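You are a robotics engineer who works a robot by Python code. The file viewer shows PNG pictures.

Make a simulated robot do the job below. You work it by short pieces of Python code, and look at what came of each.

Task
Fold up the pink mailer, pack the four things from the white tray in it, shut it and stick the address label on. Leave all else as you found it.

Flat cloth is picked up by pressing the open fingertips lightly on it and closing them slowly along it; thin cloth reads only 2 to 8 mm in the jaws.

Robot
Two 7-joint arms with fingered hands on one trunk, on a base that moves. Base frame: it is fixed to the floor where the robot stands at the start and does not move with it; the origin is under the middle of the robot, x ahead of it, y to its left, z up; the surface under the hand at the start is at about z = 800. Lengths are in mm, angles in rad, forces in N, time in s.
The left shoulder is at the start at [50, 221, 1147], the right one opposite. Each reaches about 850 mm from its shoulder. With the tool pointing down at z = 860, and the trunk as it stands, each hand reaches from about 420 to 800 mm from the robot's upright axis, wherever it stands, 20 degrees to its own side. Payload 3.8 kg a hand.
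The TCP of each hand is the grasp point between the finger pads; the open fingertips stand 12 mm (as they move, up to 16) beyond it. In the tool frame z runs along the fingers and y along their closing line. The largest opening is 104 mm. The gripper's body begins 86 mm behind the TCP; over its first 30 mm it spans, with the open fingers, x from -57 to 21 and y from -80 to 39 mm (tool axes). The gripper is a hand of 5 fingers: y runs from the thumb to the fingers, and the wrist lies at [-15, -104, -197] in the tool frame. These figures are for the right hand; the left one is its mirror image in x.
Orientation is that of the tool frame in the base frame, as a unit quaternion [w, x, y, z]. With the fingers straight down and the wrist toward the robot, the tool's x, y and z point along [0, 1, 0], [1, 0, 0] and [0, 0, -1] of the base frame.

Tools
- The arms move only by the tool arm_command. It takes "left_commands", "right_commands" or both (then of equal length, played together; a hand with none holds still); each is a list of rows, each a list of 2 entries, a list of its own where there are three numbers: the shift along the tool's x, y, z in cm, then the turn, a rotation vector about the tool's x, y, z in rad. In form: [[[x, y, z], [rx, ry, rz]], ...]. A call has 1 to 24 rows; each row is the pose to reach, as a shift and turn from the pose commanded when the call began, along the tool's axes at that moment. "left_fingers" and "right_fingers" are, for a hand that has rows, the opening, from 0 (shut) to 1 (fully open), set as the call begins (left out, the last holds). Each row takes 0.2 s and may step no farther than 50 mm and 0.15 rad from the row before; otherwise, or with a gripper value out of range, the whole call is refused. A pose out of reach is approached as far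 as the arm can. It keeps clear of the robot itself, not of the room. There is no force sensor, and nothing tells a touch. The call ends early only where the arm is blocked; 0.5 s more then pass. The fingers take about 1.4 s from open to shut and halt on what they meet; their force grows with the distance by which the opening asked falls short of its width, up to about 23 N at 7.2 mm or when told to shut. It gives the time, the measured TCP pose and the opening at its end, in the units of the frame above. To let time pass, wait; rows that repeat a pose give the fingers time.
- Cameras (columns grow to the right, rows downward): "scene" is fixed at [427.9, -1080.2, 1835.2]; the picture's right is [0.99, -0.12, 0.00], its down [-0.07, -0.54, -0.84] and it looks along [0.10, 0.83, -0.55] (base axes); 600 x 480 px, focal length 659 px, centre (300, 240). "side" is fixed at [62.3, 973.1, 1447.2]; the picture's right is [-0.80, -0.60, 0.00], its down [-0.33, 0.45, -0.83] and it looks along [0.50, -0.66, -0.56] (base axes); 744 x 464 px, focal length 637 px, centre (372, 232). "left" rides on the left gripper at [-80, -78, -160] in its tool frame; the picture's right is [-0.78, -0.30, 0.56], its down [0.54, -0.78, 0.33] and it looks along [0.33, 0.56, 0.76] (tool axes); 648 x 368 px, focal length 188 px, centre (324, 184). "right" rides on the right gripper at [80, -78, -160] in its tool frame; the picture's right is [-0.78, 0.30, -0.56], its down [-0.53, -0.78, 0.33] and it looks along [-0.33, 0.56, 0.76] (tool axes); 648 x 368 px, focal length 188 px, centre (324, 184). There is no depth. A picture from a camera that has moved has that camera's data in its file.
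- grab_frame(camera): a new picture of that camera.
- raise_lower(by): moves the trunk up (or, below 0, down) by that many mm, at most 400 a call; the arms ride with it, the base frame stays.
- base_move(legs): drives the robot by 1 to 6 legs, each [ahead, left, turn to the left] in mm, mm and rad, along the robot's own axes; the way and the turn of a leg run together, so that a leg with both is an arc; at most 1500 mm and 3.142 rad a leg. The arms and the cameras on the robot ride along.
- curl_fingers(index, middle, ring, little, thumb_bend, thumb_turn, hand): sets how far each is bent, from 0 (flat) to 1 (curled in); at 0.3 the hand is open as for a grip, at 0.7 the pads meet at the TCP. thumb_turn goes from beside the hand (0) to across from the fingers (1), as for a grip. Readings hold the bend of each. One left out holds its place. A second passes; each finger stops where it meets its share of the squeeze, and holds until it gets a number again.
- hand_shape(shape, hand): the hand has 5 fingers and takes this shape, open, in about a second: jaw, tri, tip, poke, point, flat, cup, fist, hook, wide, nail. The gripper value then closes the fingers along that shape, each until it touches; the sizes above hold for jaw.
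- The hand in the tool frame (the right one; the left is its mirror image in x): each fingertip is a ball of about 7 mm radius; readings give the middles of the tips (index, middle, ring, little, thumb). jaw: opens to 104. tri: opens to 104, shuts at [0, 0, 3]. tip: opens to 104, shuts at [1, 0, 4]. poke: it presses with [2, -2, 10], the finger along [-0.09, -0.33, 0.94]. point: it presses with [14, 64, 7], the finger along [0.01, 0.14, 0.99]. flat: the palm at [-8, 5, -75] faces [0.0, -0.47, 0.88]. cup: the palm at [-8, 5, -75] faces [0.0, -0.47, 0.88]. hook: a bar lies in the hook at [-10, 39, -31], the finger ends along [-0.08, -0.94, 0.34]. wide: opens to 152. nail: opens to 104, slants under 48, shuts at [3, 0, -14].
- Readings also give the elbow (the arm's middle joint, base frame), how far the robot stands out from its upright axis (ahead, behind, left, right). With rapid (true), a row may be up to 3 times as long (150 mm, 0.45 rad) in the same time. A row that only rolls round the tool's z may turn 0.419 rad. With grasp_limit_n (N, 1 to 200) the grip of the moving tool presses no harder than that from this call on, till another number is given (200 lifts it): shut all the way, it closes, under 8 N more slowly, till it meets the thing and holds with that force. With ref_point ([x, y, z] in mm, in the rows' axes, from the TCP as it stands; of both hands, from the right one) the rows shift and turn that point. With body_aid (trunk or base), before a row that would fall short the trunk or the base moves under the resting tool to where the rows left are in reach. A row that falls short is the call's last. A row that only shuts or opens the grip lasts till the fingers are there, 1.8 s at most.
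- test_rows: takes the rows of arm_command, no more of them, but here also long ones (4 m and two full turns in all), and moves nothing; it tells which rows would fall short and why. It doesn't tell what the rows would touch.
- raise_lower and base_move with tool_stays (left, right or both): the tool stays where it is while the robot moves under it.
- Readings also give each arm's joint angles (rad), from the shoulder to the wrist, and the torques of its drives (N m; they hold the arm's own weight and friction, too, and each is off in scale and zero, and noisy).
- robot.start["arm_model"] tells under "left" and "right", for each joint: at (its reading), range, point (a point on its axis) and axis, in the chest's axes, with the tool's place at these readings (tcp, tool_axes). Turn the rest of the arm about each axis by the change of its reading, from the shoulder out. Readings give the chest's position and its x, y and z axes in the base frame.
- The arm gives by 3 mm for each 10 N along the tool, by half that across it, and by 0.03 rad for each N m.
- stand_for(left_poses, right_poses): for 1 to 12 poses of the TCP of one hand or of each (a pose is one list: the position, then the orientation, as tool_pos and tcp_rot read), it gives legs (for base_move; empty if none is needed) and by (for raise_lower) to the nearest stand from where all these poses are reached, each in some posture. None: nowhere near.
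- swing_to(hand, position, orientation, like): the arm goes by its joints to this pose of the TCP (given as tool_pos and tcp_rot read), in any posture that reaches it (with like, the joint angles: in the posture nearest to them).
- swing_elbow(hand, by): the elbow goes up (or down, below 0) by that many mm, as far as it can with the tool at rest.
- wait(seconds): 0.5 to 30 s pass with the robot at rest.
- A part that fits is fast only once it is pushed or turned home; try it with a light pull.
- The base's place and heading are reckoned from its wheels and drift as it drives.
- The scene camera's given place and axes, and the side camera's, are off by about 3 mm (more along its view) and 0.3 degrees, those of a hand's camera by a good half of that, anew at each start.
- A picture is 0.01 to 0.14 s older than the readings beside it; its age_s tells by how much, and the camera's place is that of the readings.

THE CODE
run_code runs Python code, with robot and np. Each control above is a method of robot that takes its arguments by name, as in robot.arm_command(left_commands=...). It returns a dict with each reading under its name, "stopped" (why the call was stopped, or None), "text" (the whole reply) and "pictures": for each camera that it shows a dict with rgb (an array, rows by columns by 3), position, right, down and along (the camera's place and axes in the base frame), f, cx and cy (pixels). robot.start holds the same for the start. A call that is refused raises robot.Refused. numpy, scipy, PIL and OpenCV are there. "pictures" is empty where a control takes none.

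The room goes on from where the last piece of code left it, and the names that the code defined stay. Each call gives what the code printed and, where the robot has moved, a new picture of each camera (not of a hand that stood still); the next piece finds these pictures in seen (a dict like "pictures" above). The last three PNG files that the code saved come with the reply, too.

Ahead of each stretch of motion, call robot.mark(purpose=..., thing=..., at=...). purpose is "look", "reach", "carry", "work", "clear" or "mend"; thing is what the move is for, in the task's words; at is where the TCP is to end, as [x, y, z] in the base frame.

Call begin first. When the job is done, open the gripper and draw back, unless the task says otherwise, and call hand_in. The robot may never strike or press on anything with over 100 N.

Request:
begin()

```text
The code runs in /workdir/runs/start0.
time_s: 0.0
left_tool_pos: [376.7, 461.0, 1083.9]
left_tcp_rot: [0.001, 0.707, 0.707, 0.0]
left_gripper_width: 103.8
left_shape: jaw
left_bend: [0.3, 0.3, 0.3, 0.3, 0.3, 0.97]
left_fingertips: [[-5.3, 57.9, 3.5], [10.9, 59.1, 4.1], [27.9, 60.3, -0.4], [43.1, 56.4, -18.4], [0.6, -58.1, 2.5]]
left_joint angles: [0.105, 1.073, 0.85, 2.086, 1.283, -1.84, 0.126]
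left_joint torques: [6.21, 10.57, 3.68, 1.85, -0.33, 0.67, 0.17]
left_elbow: [66.2, 489.0, 1029.0]
right_tool_pos: [576.4, 50.4, 1088.4]
right_tcp_rot: [0.0, 0.707, 0.707, 0.0]
right_gripper_width: 103.6
right_shape: jaw
right_bend: [0.3, 0.3, 0.3, 0.3, 0.3, 0.97]
right_fingertips: [[6.2, 57.4, 2.5], [-10.6, 59.6, 3.0], [-28.0, 58.9, -0.4], [-43.8, 56.2, -19.3], [-0.1, -59.8, 2.5]]
right_joint angles: [1.799, 0.19, -1.276, 1.405, -2.14, 1.634, -2.028]
right_joint torques: [19.17, 0.77, 10.12, 0.41, -0.5, -0.19, 0.18]
right_elbow: [340.4, -248.8, 1179.4]
trunk travel left (down, up): [-225.0, 231.0]
robot x, y, heading: [1.2, 3.8, -0.002]
stands out: [652.0, 316.0, 553.0, 319.0]
chest position: [10.7, 0.7, 1152.9]
chest axes: [[0.99, 0.0, -0.1411], [0.0, 1.0, -0.0001], [0.1411, 0.0001, 0.99]]
at 0 s; pictures: scene, right, left, side
```

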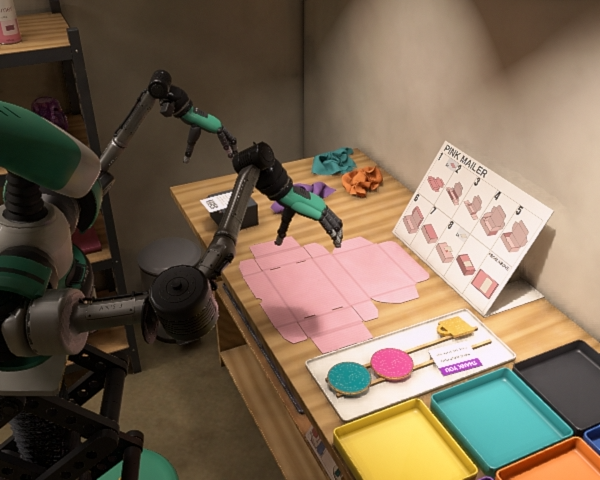

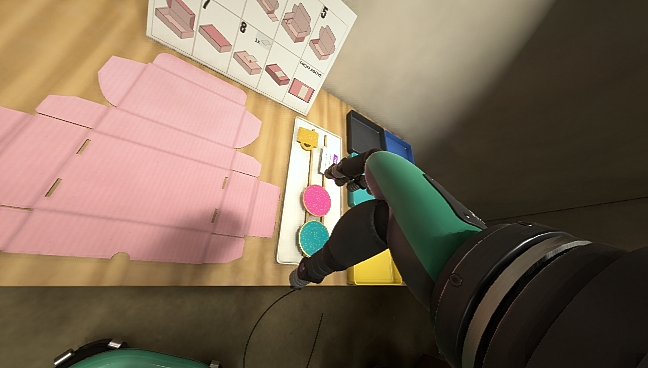

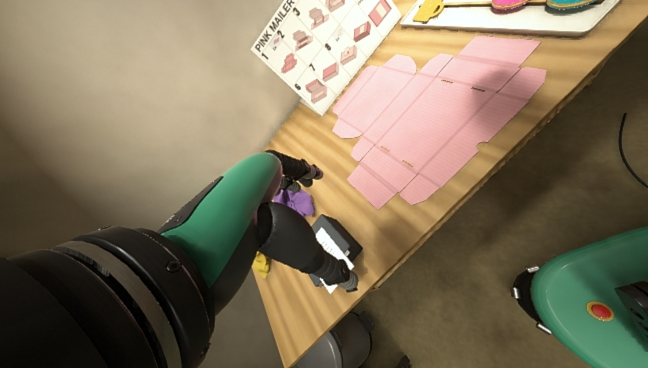

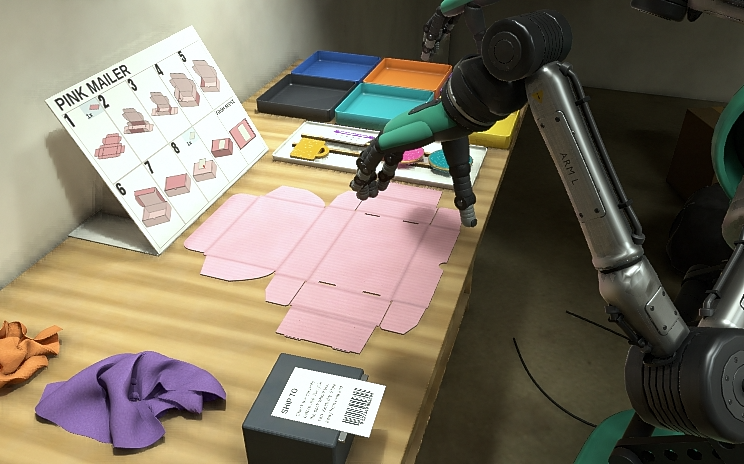

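```python
from PIL import Image
import cv2, json
S=robot.start
print(S.keys())
print(S['text'])
for k,p in S['pictures'].items():
    print(k,{a:(b if a!='rgb' else b.shape) for a,b in p.items()})
print(S['arm_model'])
def crop(p,box,sc,name):
    im=Image.fromarray(np.asarray(p['rgb']).astype(np.uint8)).crop(box)
    im=im.resize((int(im.width*sc),int(im.height*sc)),Image.LANCZOS); im.save(name)
P0=S['pictures']
crop(P0['side'],(30,10,290,270),4.5,'a.png')
crop(P0['scene'],(380,130,570,330),6,'b.png')
crop(P0['right'],(130,0,370,130),6,'c.png')
```

```text
dict_keys(['stopped', 'text', 'time_s', 'left_tool_pos', 'left_tcp_rot', 'left_gripper_width', 'left_shape', 'left_bend', 'left_fingertips', 'left_joint angles', 'left_joint torques', 'left_elbow', 'right_tool_pos', 'right_tcp_rot', 'right_gripper_width', 'right_shape', 'right_bend', 'right_fingertips', 'right_joint angles', 'right_joint torques', 'right_elbow', 'trunk travel left (down, up)', 'robot x, y, heading', 'stands out', 'chest position', 'chest axes', 'pictures', 'arm_model'])
time_s: 0.0
left_tool_pos: [376.7, 461.0, 1083.9]
left_tcp_rot: [0.001, 0.707, 0.707, 0.0]
left_gripper_width: 103.8
left_shape: jaw
left_bend: [0.3, 0.3, 0.3, 0.3, 0.3, 0.97]
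left_fingertips: [[-5.3, 57.9, 3.5], [10.9, 59.1, 4.1], [27.9, 60.3, -0.4], [43.1, 56.4, -18.4], [0.6, -58.1, 2.5]]
left_joint angles: [0.105, 1.073, 0.85, 2.086, 1.283, -1.84, 0.126]
left_joint torques: [6.21, 10.57, 3.68, 1.85, -0.33, 0.67, 0.17]
left_elbow: [66.2, 489.0, 1029.0]
right_tool_pos: [576.4, 50.4, 1088.4]
right_tcp_rot: [0.0, 0.707, 0.707, 0.0]
right_gripper_width: 103.6
right_shape: jaw
right_bend: [0.3, 0.3, 0.3, 0.3, 0.3, 0.97]
right_fingertips: [[6.2, 57.4, 2.5], [-10.6, 59.6, 3.0], [-28.0, 58.9, -0.4], [-43.8, 56.2, -19.3], [-0.1, -59.8, 2.5]]
right_joint angles: [1.799, 0.19, -1.276, 1.405, -2.14, 1.634, -2.028]
right_joint torques: [19.17, 0.77, 10.12, 0.41, -0.5, -0.19, 0.18]
right_elbow: [340.4, -248.8, 1179.4]
trunk travel left (down, up): [-225.0, 231.0]
robot x, y, heading: [1.2, 3.8, -0.002]
stands out: [652.0, 316.0, 553.0, 319.0]
chest position: [10.7, 0.7, 1152.9]
chest axes: [[0.99, 0.0, -0.1411], [0.0, 1.0, -0.0001], [0.1411, 0.0001, 0.99]]
scene {'position': array([  427.9, -1080.2,  1835.2]), 'right': array([ 0.9924, -0.1231,  0.    ]), 'down': array([-0.0676, -0.5447, -0.8359]), 'along': array([ 0.1029,  0.8296, -0.5488]), 'f': 659.4, 'cx': 300.0, 'cy': 240.0, 'age_s': 0.04, 'rgb': (480, 600, 3)}
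right {'position': array([ 498.7,  130.7, 1248.9]), 'right': array([ 0.2945, -0.7767,  0.5568]), 'down': array([-0.7776, -0.5334, -0.3328]), 'along': array([ 0.5556, -0.335 , -0.7611]), 'f': 187.5, 'cx': 324.0, 'cy': 184.0, 'age_s': 0.052, 'rgb': (368, 648, 3)}
left {'position': array([ 301.7,  382.4, 1244.7]), 'right': array([-0.2964, -0.7761, -0.5566]), 'down': array([-0.7767,  0.5351, -0.3323]), 'along': array([ 0.5557,  0.3338, -0.7614]), 'f': 187.5, 'cx': 324.0, 'cy': 184.0, 'age_s': 0.044, 'rgb': (368, 648, 3)}
side {'position': array([  62.3,  973.1, 1447.2]), 'right': array([-0.8018, -0.5976,  0.    ]), 'down': array([-0.3345,  0.4488, -0.8287]), 'along': array([ 0.4953, -0.6644, -0.5597]), 'f': 637.4, 'cx': 372.0, 'cy': 232.0, 'age_s': 0.036, 'rgb': (464, 744, 3)}
{'left': {'at': [0.10437, 1.0732, 0.84963, 2.08637, 1.28229, -1.83975, 0.12619], 'range': [[-1.15192, 2.96706], [-0.40143, 2.56563], [-2.56563, 2.56563], [0.03491, 2.51327], [-2.86234, 2.86234], [-2.00713, 2.00713], [-3.00197, 3.00197]], 'point': [[39.7, 151.9, 0.2], [39.7, 220.9, 0.3], [44.1, 297.9, -41.3], [71.6, 488.2, -116.9], [132.6, 503.3, -27.7], [241.1, 476.2, 165.2], [280.1, 476.1, 126.4]], 'axis': [[0.0, -1.0, -0.0001], [0.9945, 0.0, 0.1045], [-0.0499, -0.8788, 0.4746], [0.8076, -0.315, -0.4985], [-0.4866, 0.1215, -0.8651], [-0.0896, -0.992, -0.0889], [-0.7084, 0.0007, 0.7058]], 'slides': [False, False, False, False, False, False, False], 'tcp': [372.3, 461.0, -15.3], 'tool_axes': [[0.0008, 1.0, -0.0003], [0.99, -0.0007, 0.1411], [0.1411, -0.0004, -0.99]]}, 'right': {'at': [1.79961, 0.18989, -1.27601, 1.40482, -2.14012, 1.63345, -2.0279], 'range': [[-1.15192, 2.96706], [-0.40143, 2.56563], [-2.56563, 2.56563], [0.03491, 2.51327], [-2.86234, 2.86234], [-2.00713, 2.00713], [-3.00197, 3.00197]],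 'point': [[39.7, -152.2, 0.2], [39.7, -221.3, 0.2], [123.5, -237.8, 19.7], [322.2, -248.6, 74.9], [377.6, -164.7, 117.2], [437.0, 35.0, 196.7], [476.0, 35.0, 157.9]], 'axis': [[0.0, -1.0, -0.0001], [0.2271, 0.0001, -0.9739], [0.9564, -0.1888, 0.223], [-0.2707, -0.2854, 0.9194], [0.2665, 0.8955, 0.3564], [-0.6332, 0.4415, -0.6357], [0.7085, 0.0001, -0.7057]], 'slides': [False, False, False, False, False, False, False], 'tcp': [568.2, 50.0, 16.2], 'tool_axes': [[0.0, 1.0, 0.0002], [0.99, 0.0, 0.1411], [0.1411, 0.0002, -0.99]]}}
at 0 s; pictures: a.png, b.png, c.png
```

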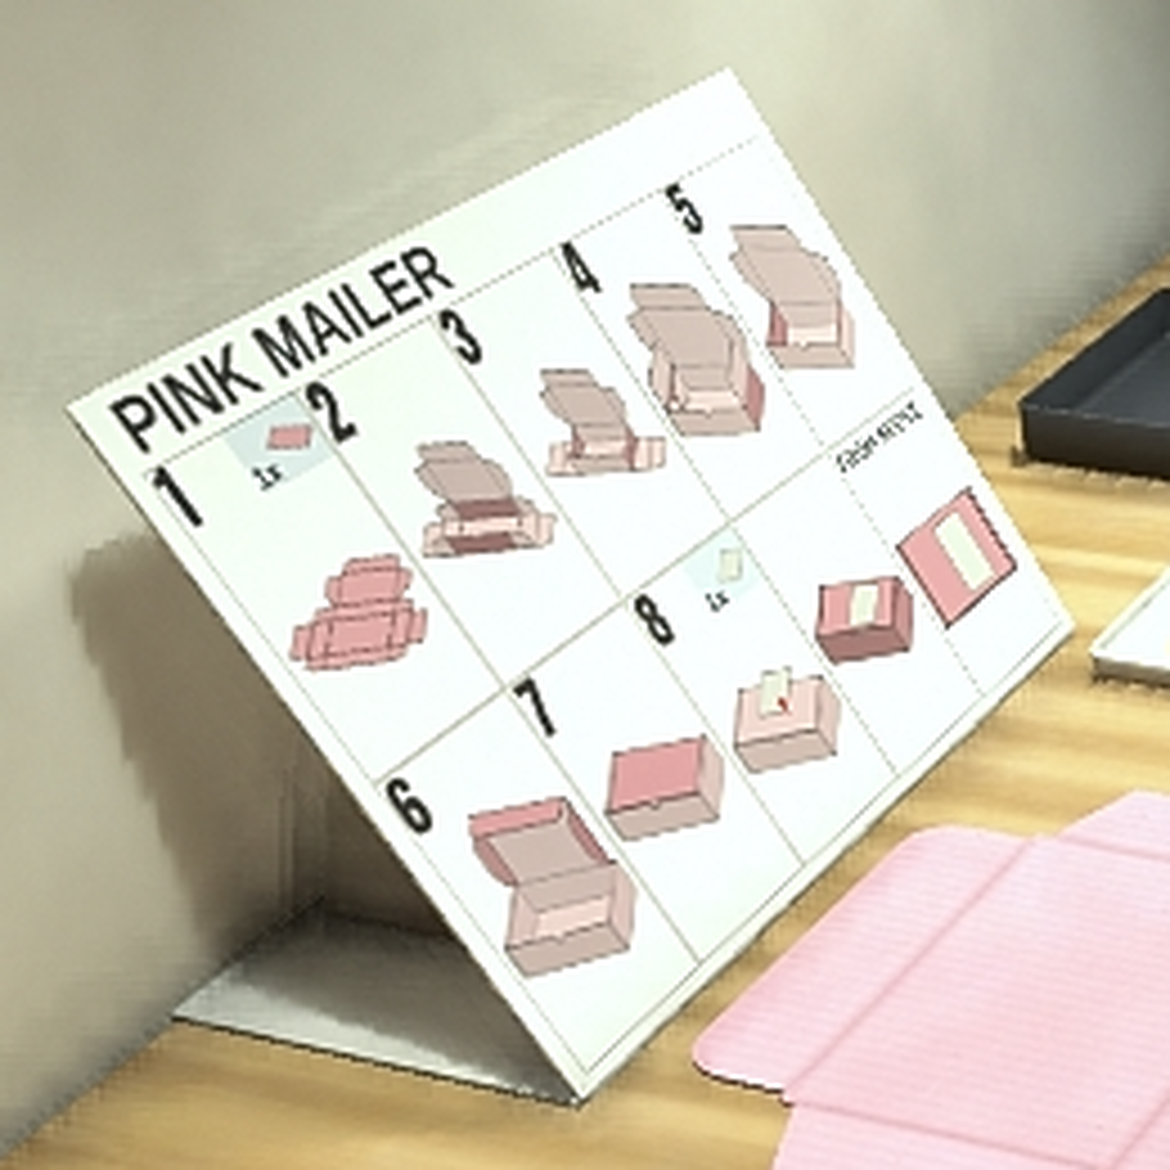

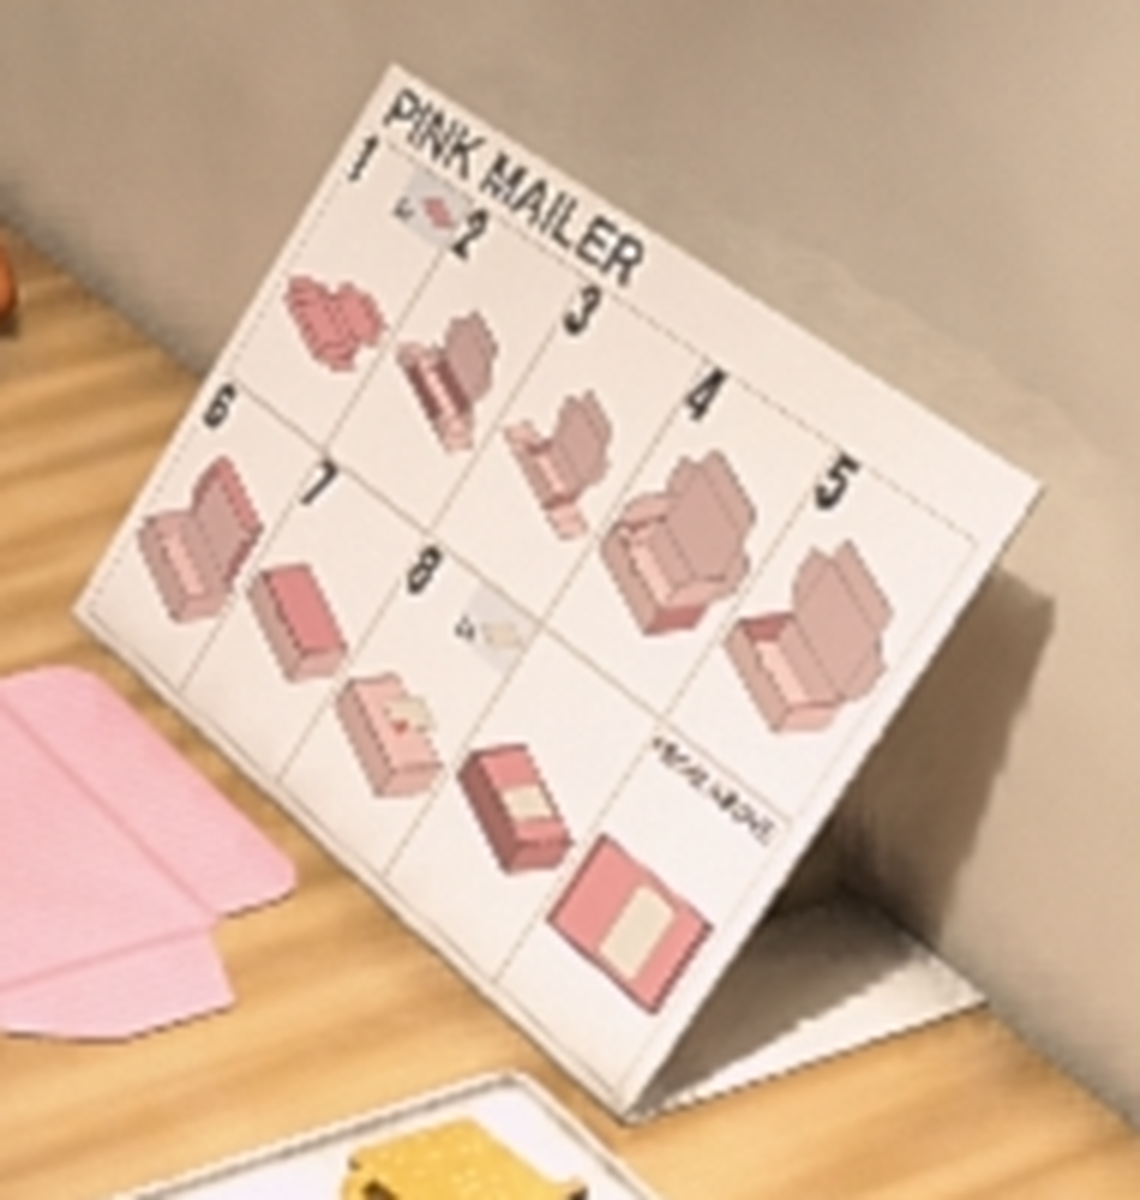

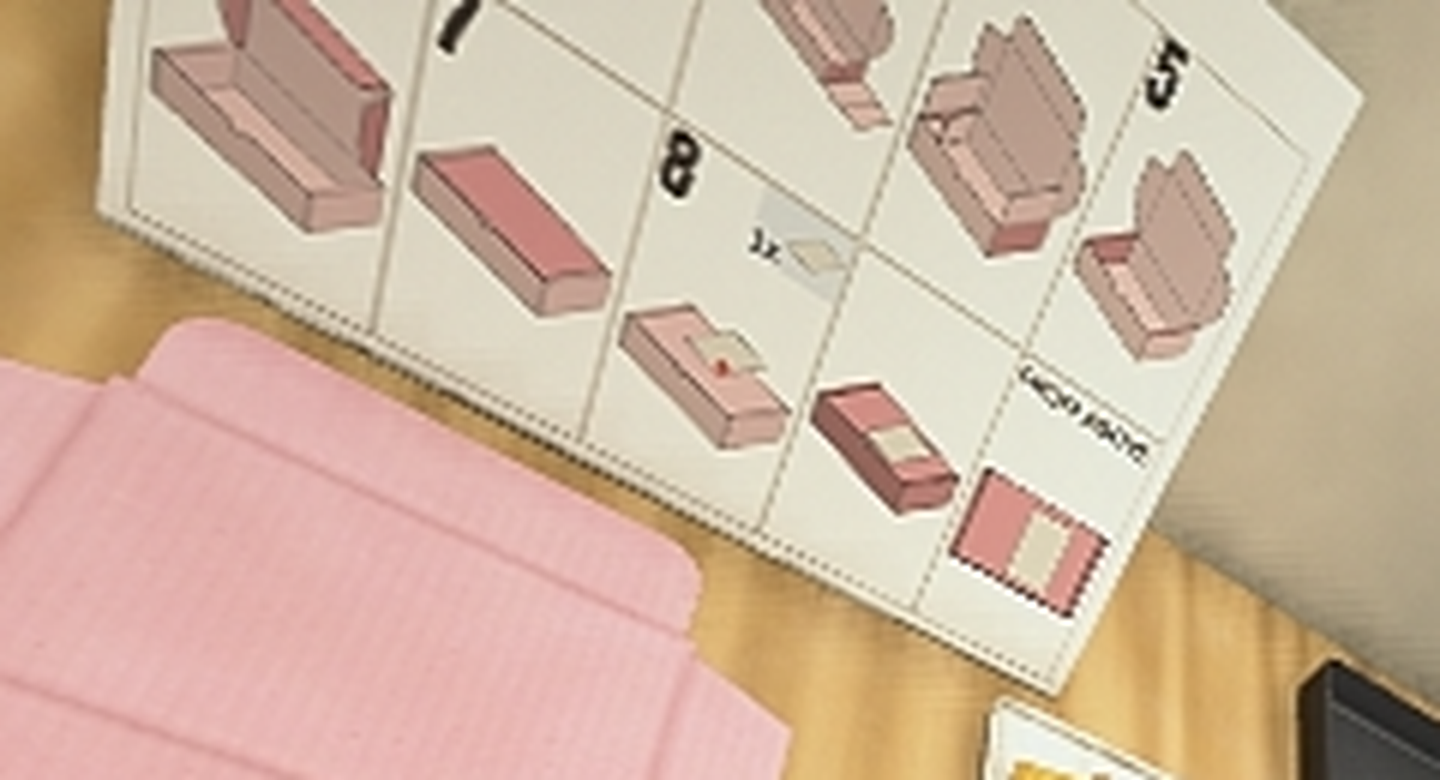

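```python
def proj(p,X):
    X=np.asarray(X,float); d=X-p['position']
    z=d@p['along']
    return np.stack([p['cx']+p['f']*(d@p['right'])/z, p['cy']+p['f']*(d@p['down'])/z],-1)
def ray(p,u,v):
    d=p['along']+p['right']*(u-p['cx'])/p['f']+p['down']*(v-p['cy'])/p['f']
    return d/np.linalg.norm(d)
def onz(p,u,v,z):
    d=ray(p,u,v); t=(z-p['position'][2])/d[2]
    return p['position']+t*d
def tri(obs):
    A=np.zeros((3,3));b=np.zeros(3)
    for p,u,v in obs:
        d=ray(p,u,v);M=np.eye(3)-np.outer(d,d);A+=M;b+=M@p['position']
    X=np.linalg.solve(A,b)
    return X,[np.round(proj(p,X)-[u,v],1) for p,u,v in obs]
def ortho(p,z,xr,yr,sc=2,grid=50,name=None):
    # image: up = +x, left = +y
    xs=np.arange(xr[1],xr[0],-1/sc); ys=np.arange(yr[1],yr[0],-1/sc)
    X,Y=np.meshgrid(xs,ys,indexing='ij')
    uv=proj(p,np.stack([X,Y,np.full_like(X,z)],-1)).astype(np.float32)
    im=cv2.remap(np.asarray(p['rgb']).astype(np.uint8),uv[...,0]-0.5,uv[...,1]-0.5,cv2.INTER_CUBIC)
    im=np.ascontiguousarray(im)
    if grid:
        ov=im.copy()
        for x in range(int(np.ceil(xr[0]/grid))*grid,int(xr[1]),grid):
            r=int((xr[1]-x)*sc); cv2.line(ov,(0,r),(im.shape[1],r),(0,0,255),1)
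        for y in range(int(np.ceil(yr[0]/grid))*grid,int(yr[1]),grid):
            c=int((yr[1]-y)*sc); cv2.line(ov,(c,0),(c,im.shape[0]),(0,0,255),1)
        im=cv2.addWeighted(ov,0.3,im,0.7,0)
        for x in range(int(np.ceil(xr[0]/grid))*grid,int(xr[1]),grid):
            r=int((xr[1]-x)*sc); cv2.putText(im,str(x),(2,r-2),0,0.45,(0,0,160),1)
        for y in range(int(np.ceil(yr[0]/grid))*grid,int(yr[1]),grid):
            c=int((yr[1]-y)*sc); cv2.putText(im,str(y),(c+2,12),0,0.45,(0,0,160),1)
    if name: Image.fromarray(im).save(name)
    return im
def grab(cam,n=1):
    ps=[robot.grab_frame(camera=cam)['pictures'][cam] for i in range(n)]
    p=dict(ps[-1]); p['rgb']=np.mean([np.asarray(q['rgb'],float) for q in ps],0).round().astype(np.uint8)
    return p
A0={c:grab(c,6) for c in ['scene','side','left','right']}
for c,n in [('scene','a'),('side','b'),('right','c')]:
    ortho(A0[c],800,(330,950),(-400,550),1.5,name=n+'.png')
```

```text
at 0 s; pictures: a.png, b.png, c.png
```

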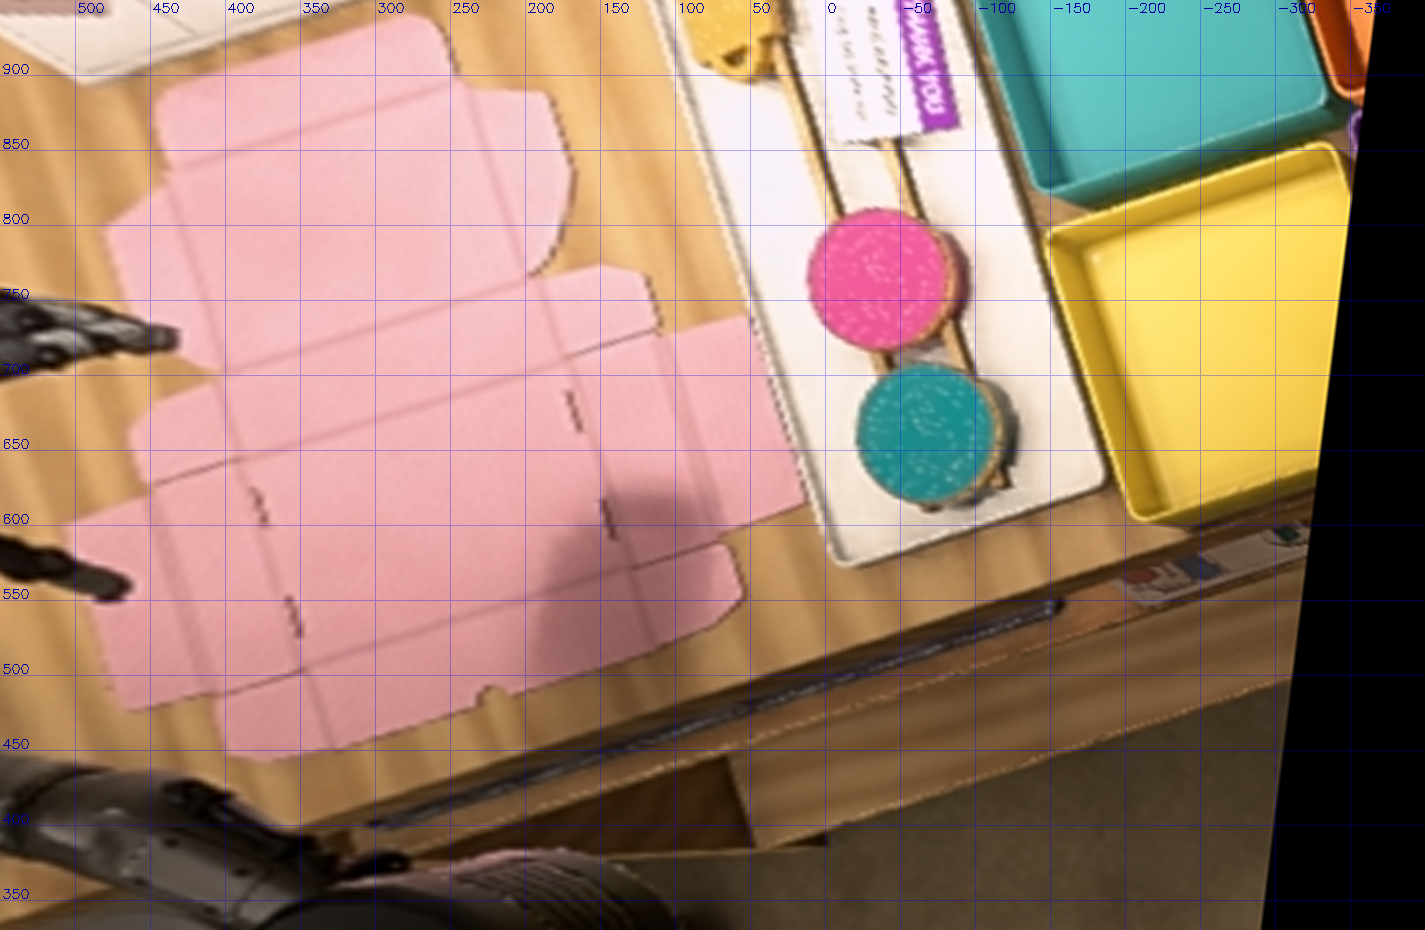

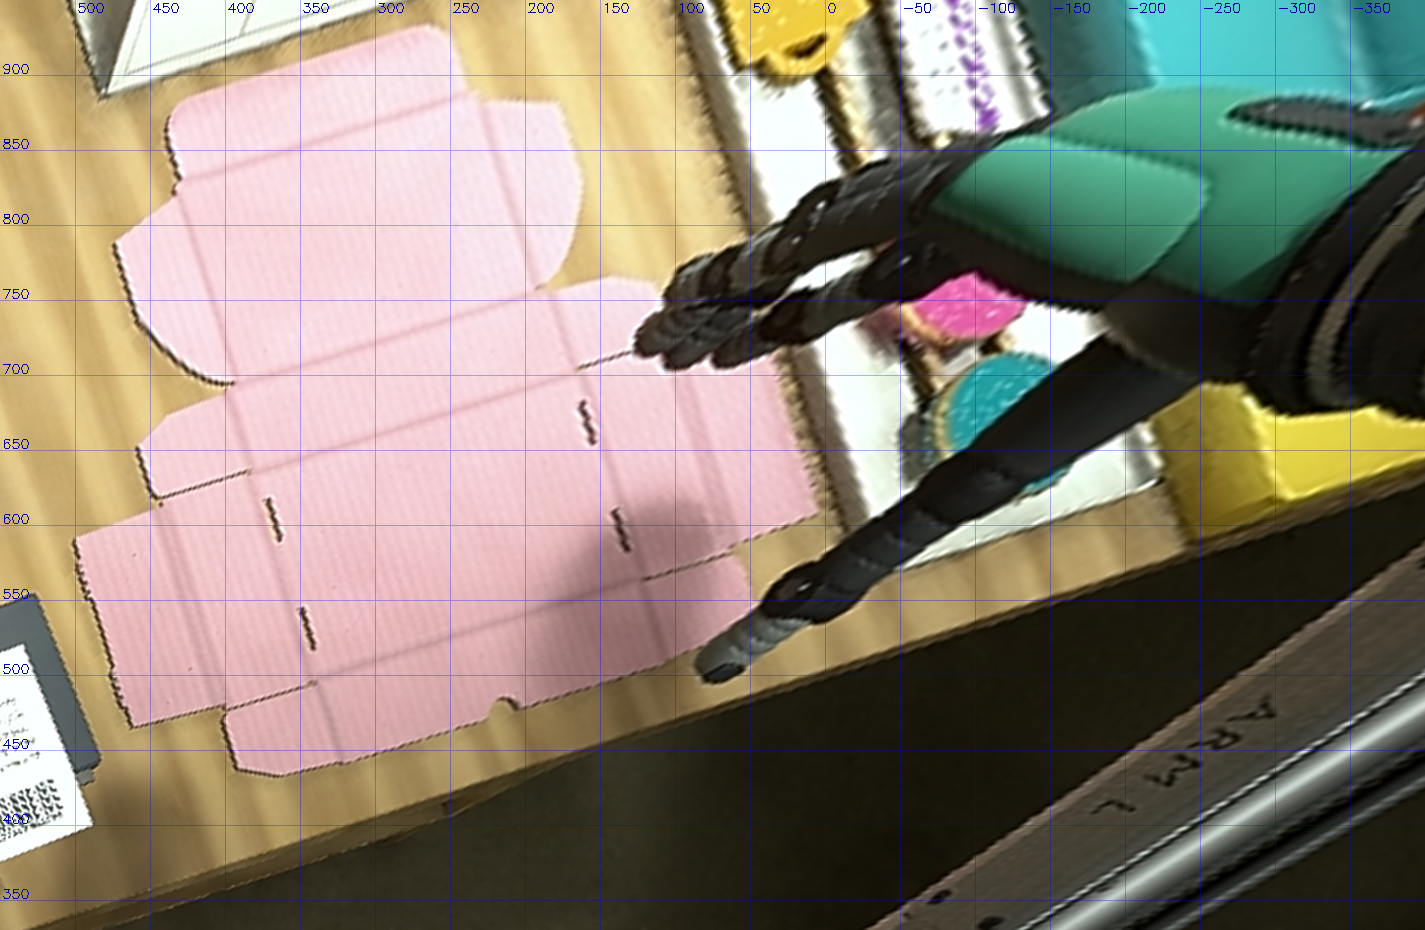

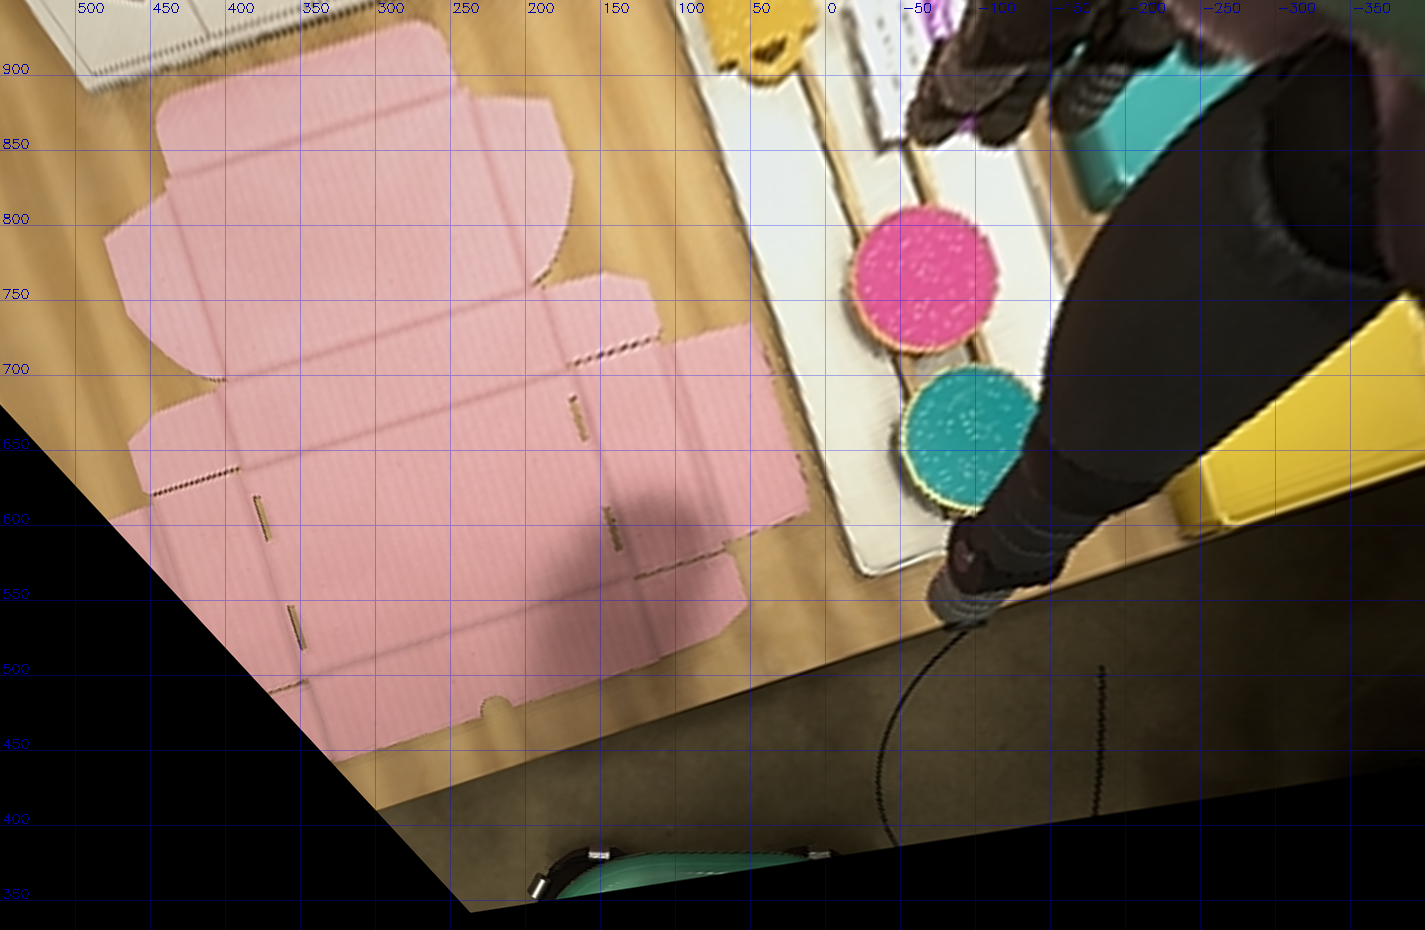

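```python
TH=np.radians(17.5); O=np.array([601.,258.,0.])
U=np.array([np.cos(TH),np.sin(TH),0]);V=np.array([-np.sin(TH),np.cos(TH),0]);Z=np.array([0,0,1.])
RB=np.stack([U,V,Z],1)
def B(p): return O+np.asarray(p,float)@RB.T
def Bi(p): return (np.asarray(p,float)-O)@RB
def orthoB(p,z,xr,yr,sc=2,grid=50,name=None):
    q=dict(p); q['position']=Bi(p['position'])
    for k in ['right','down','along']: q[k]=p[k]@RB
    return ortho(q,z,xr,yr,sc,grid,name)
orthoB(A0['right'],802,(-180,360),(-280,280),2.4,20,name='a.png')
orthoB(A0['left'],802,(-180,360),(-280,280),2.4,20,name='b.png')
orthoB(A0['side'],802,(-180,360),(-280,280),2.4,20,name='c.png');
```

```text
at 0 s; pictures: a.png, b.png, c.png
```

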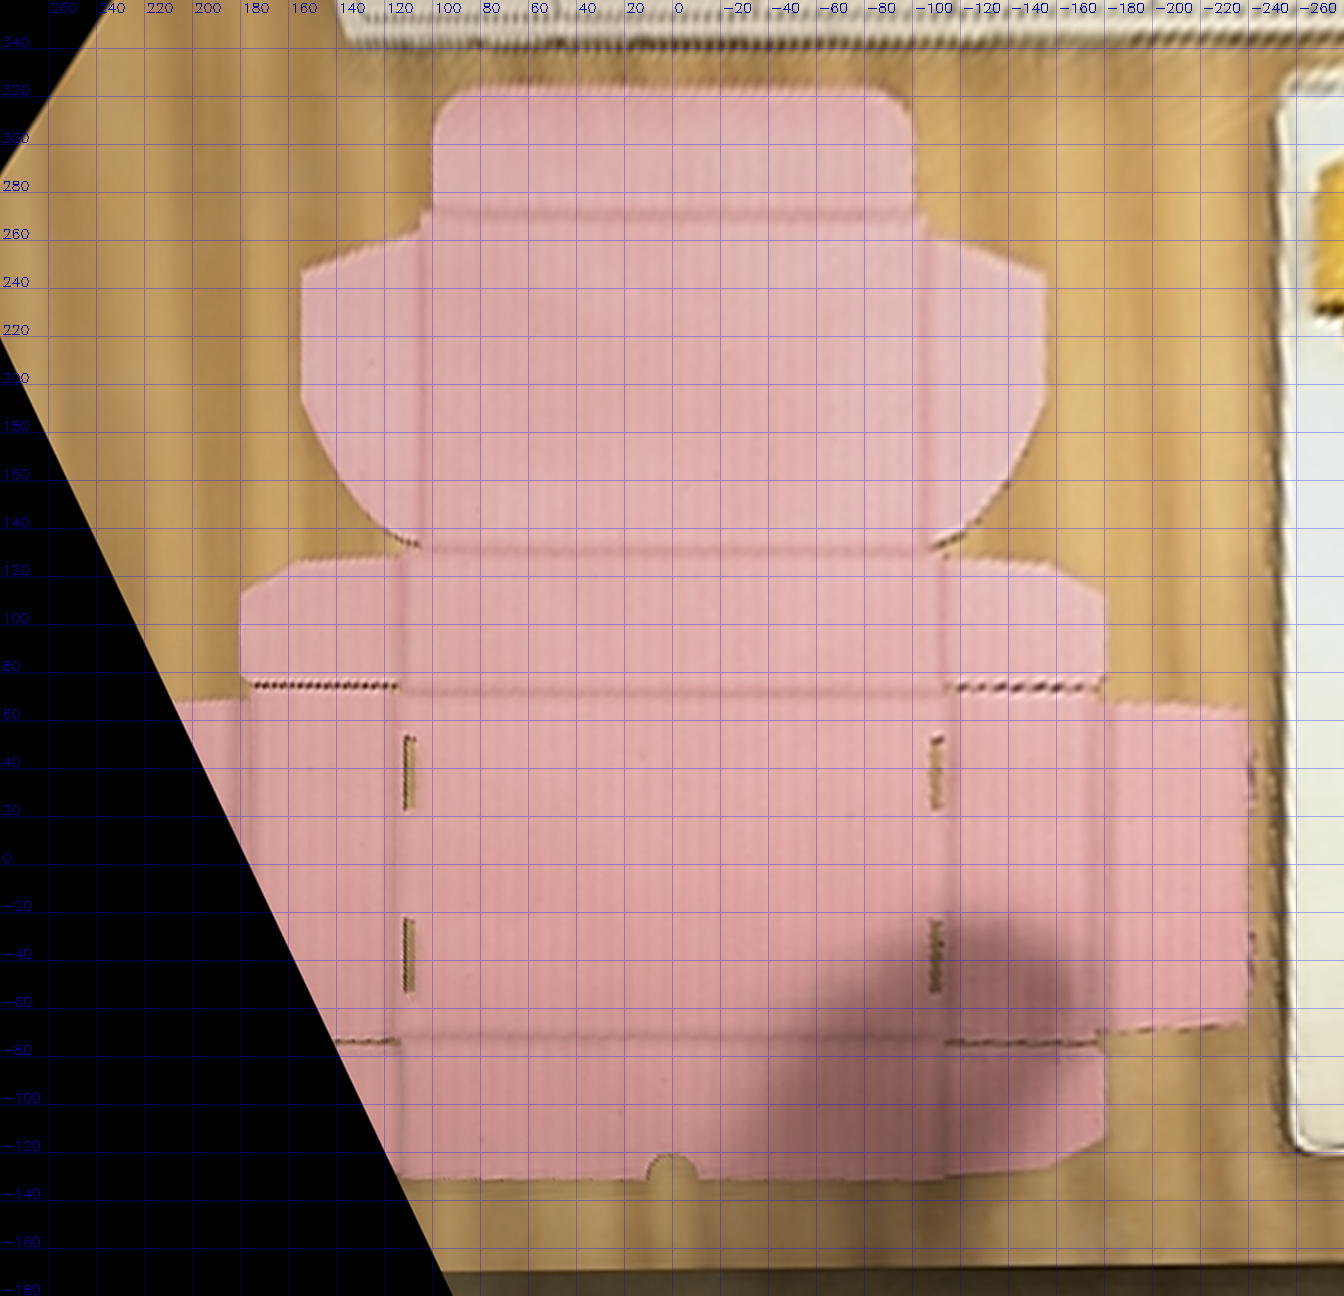

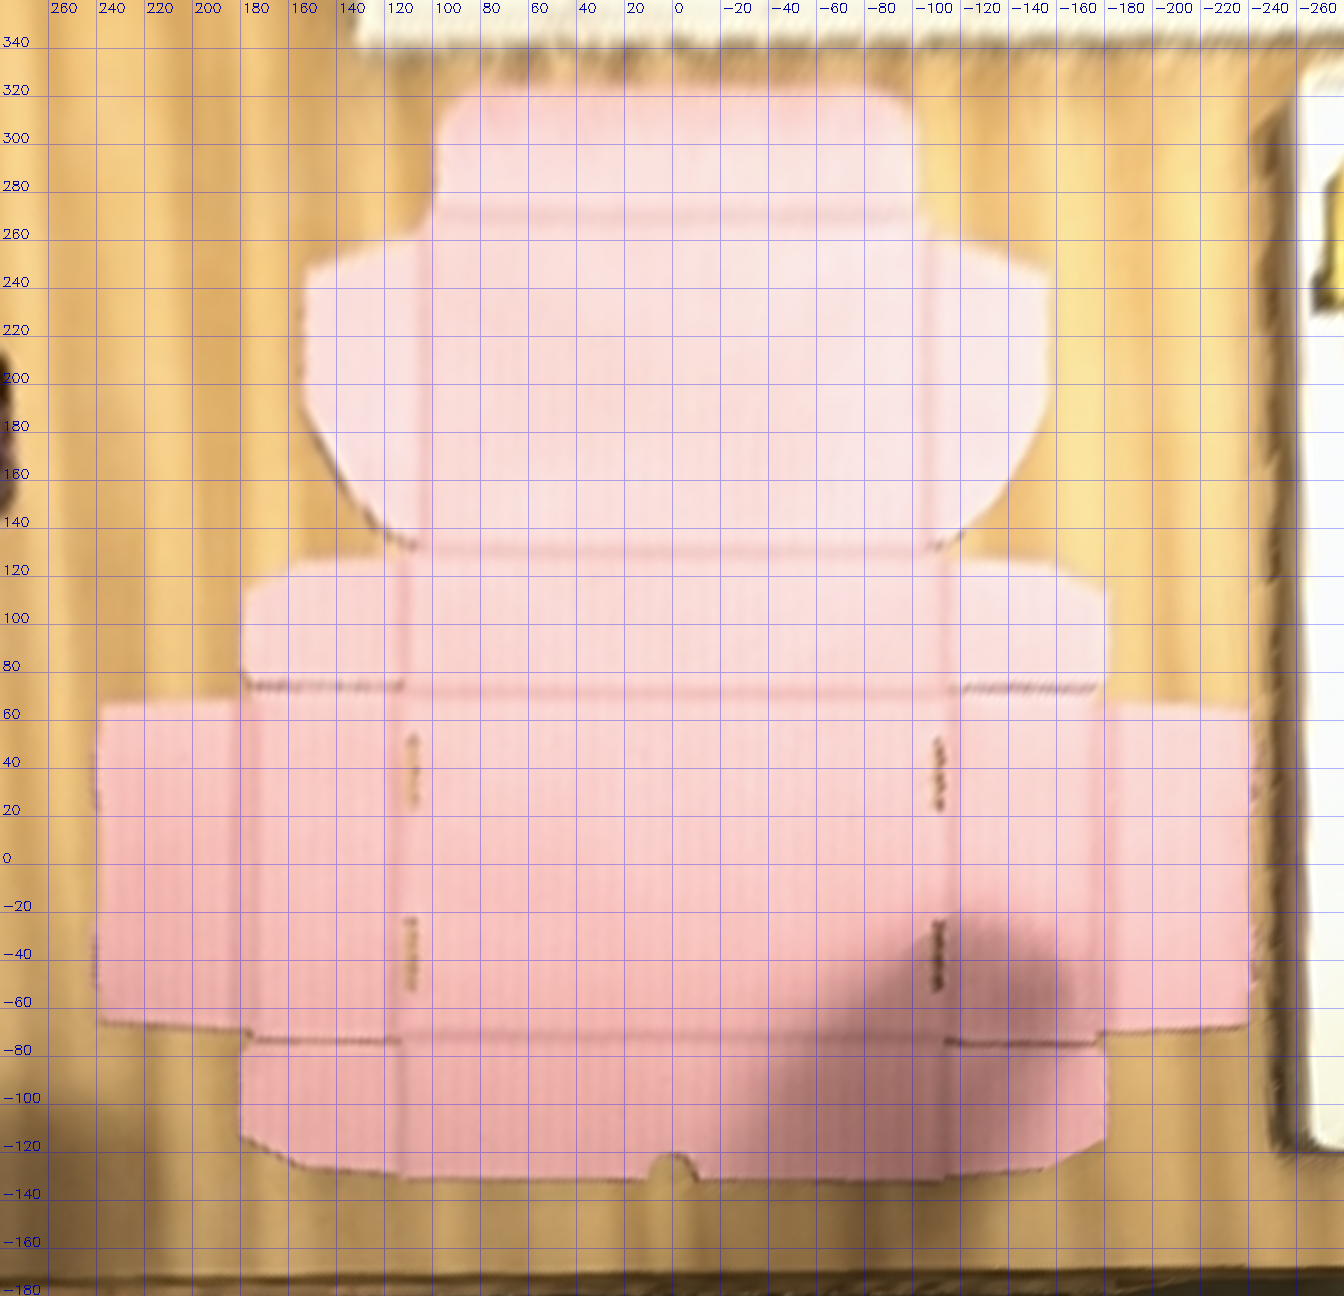

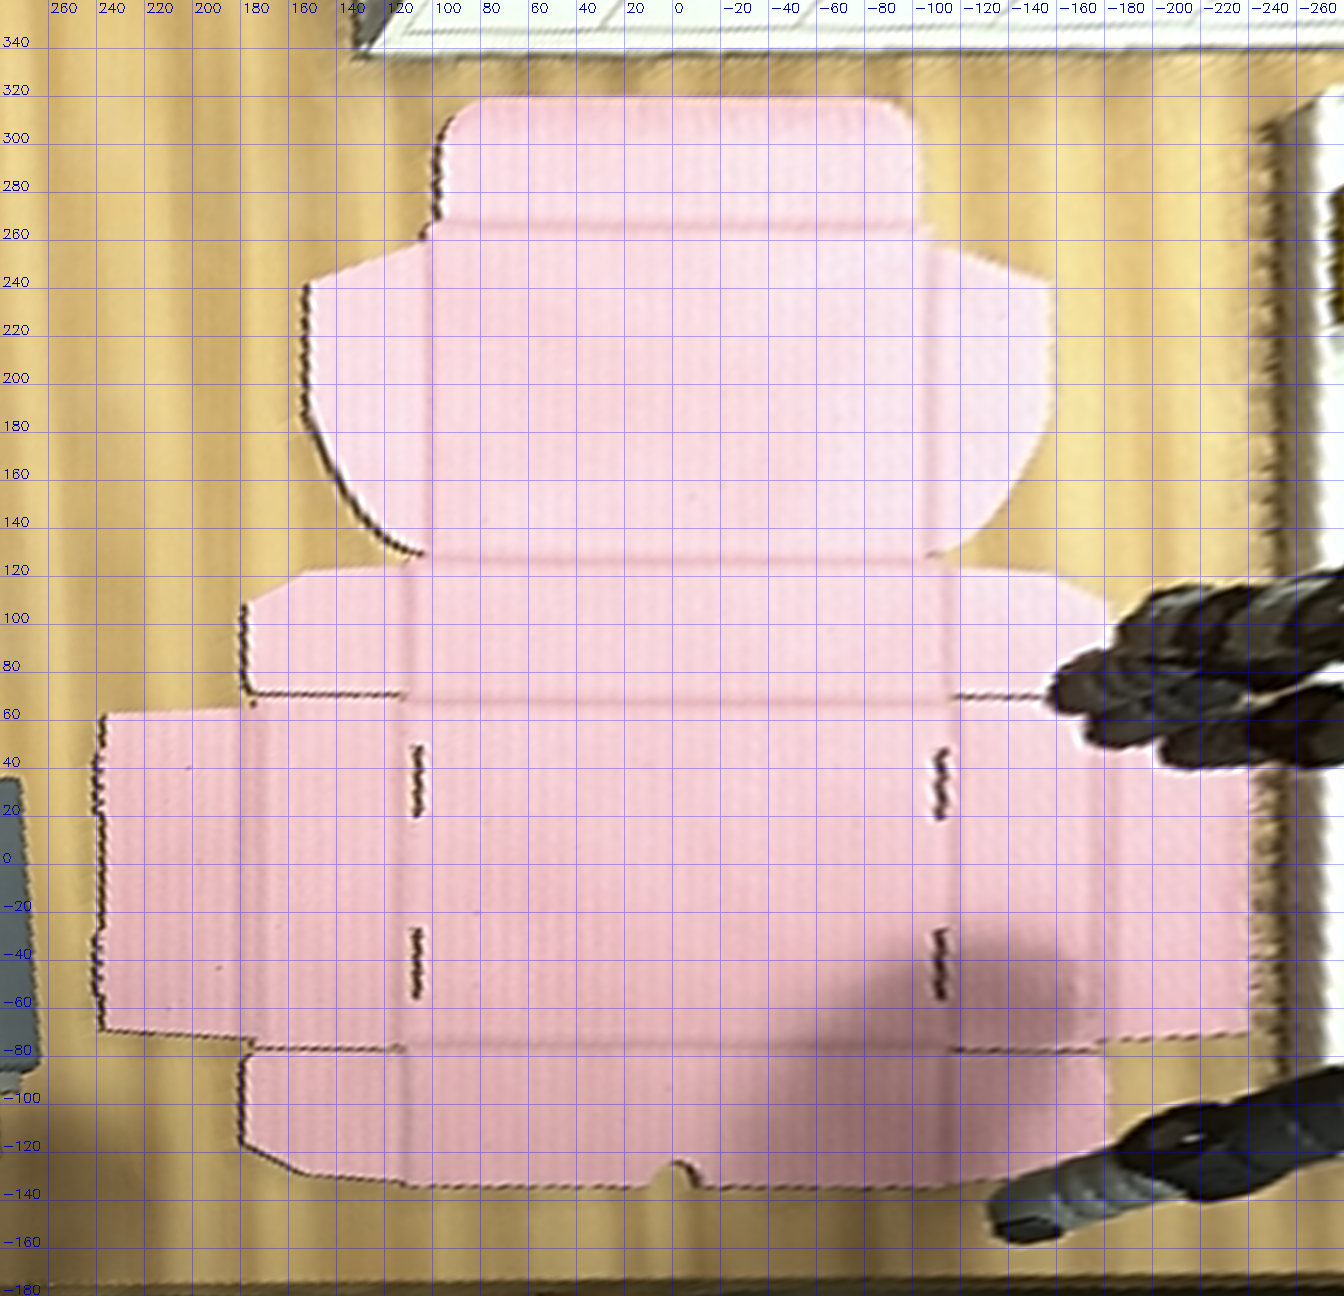

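```python
crop(A0['scene'],(290,295,530,430),6,'a.png')
crop(A0['side'],(260,105,500,200),6,'b.png')
crop(A0['side'],(230,330,420,464),6,'c.png')
```

```text
at 0 s; pictures: a.png, b.png, c.png
```

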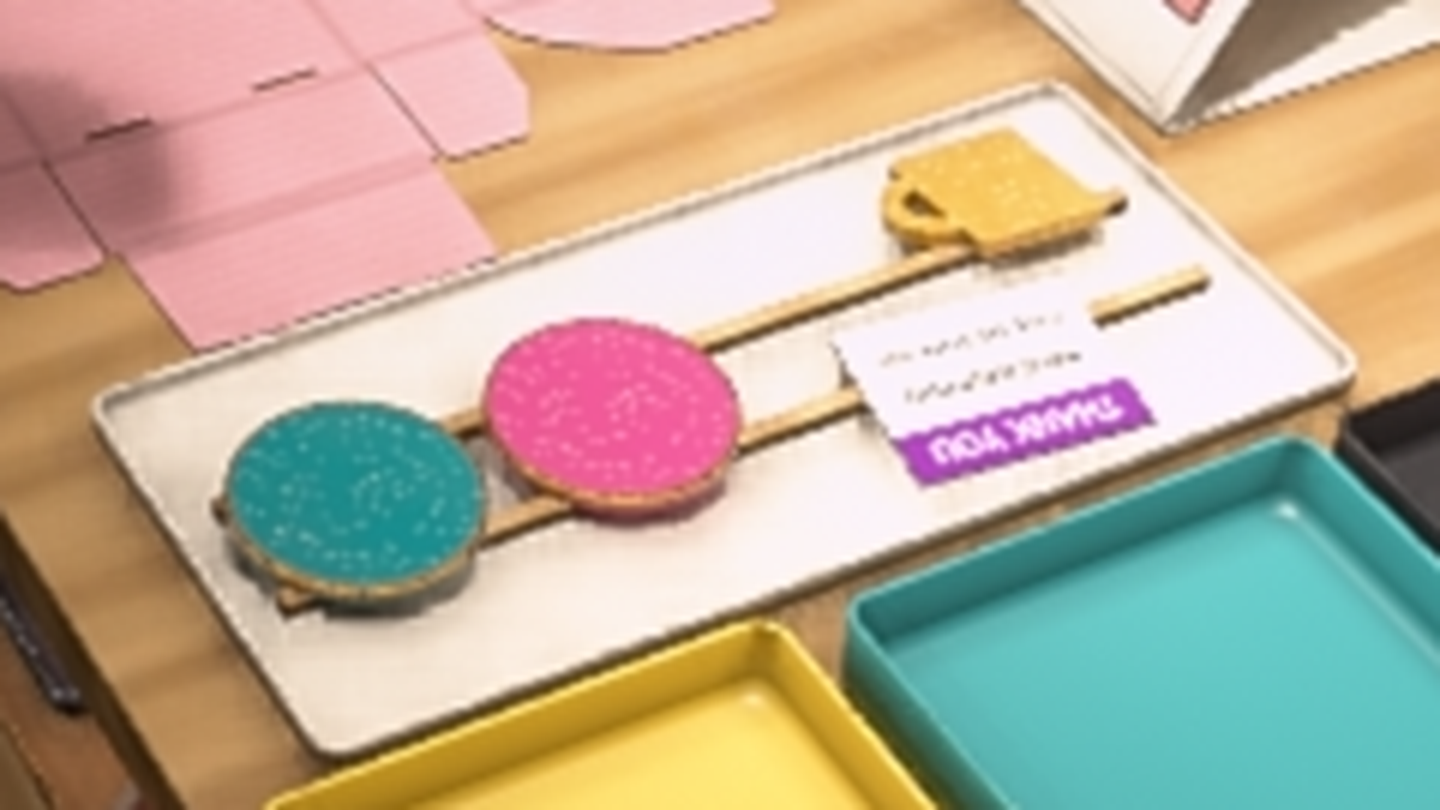

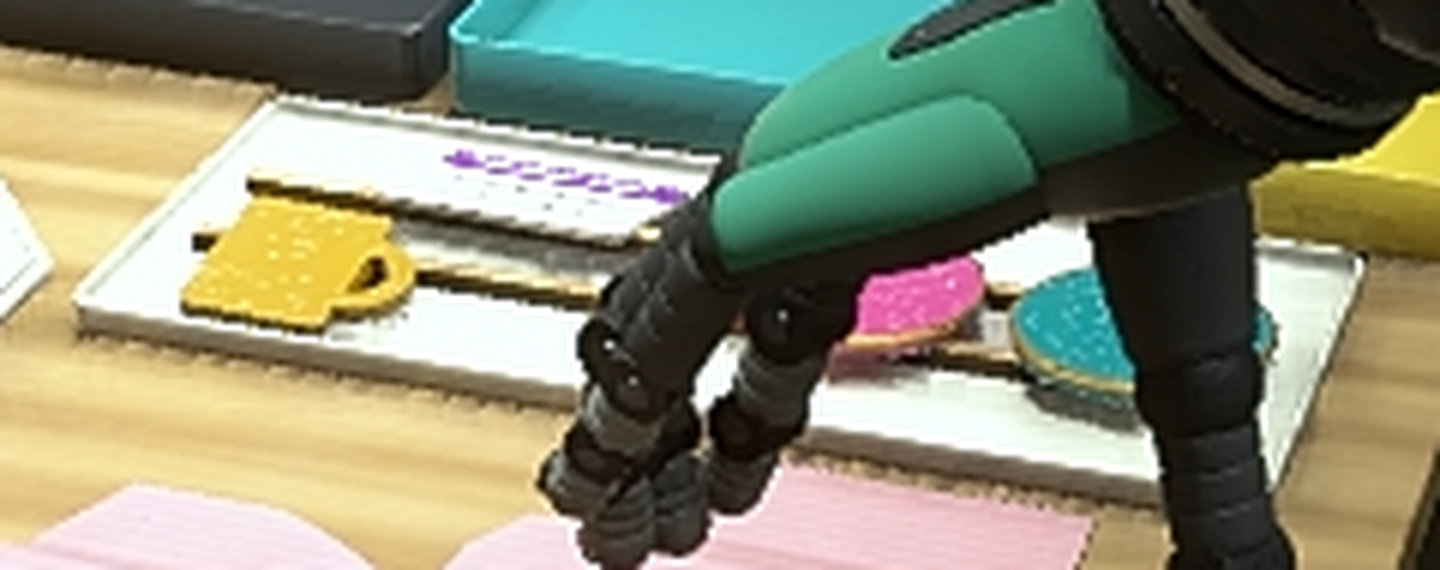

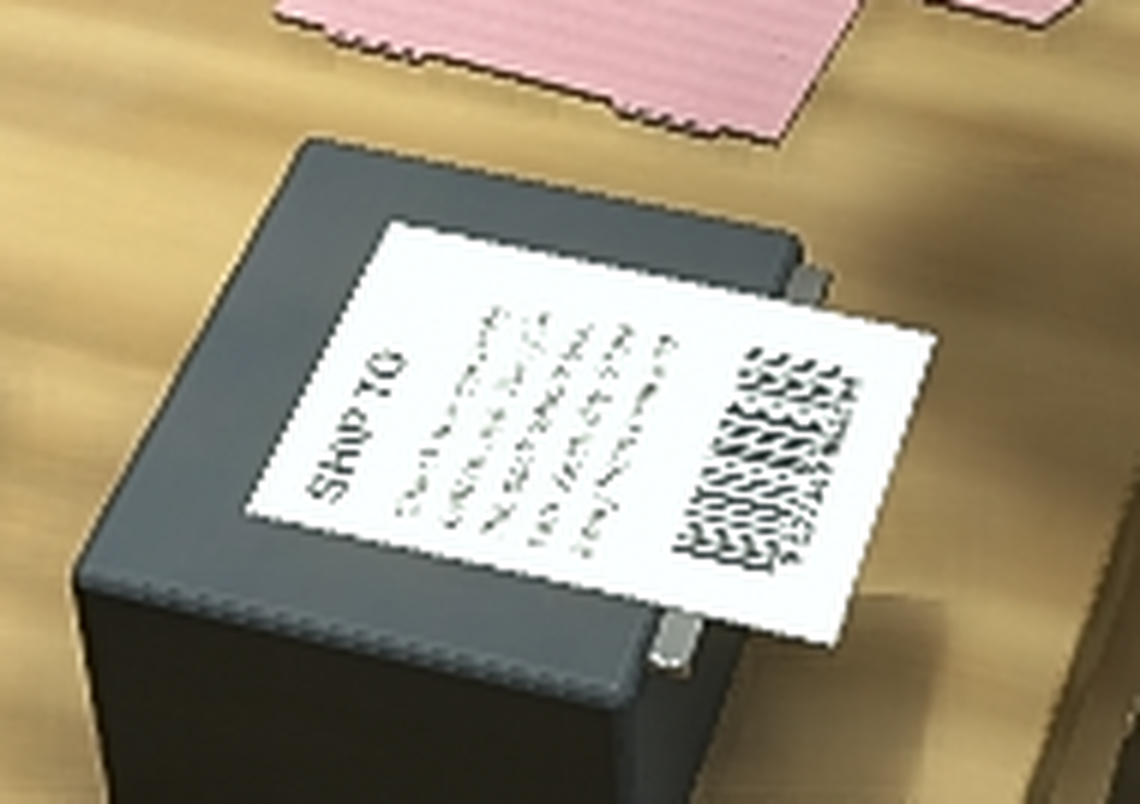

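```python
crop(A0['right'],(260,105,400,300),6,'a.png')
crop(A0['scene'],(130,60,370,260),5,'b.png')
crop(A0['side'],(330,0,600,240),5,'c.png')
```

```text
at 0 s; pictures: a.png, b.png, c.png
```

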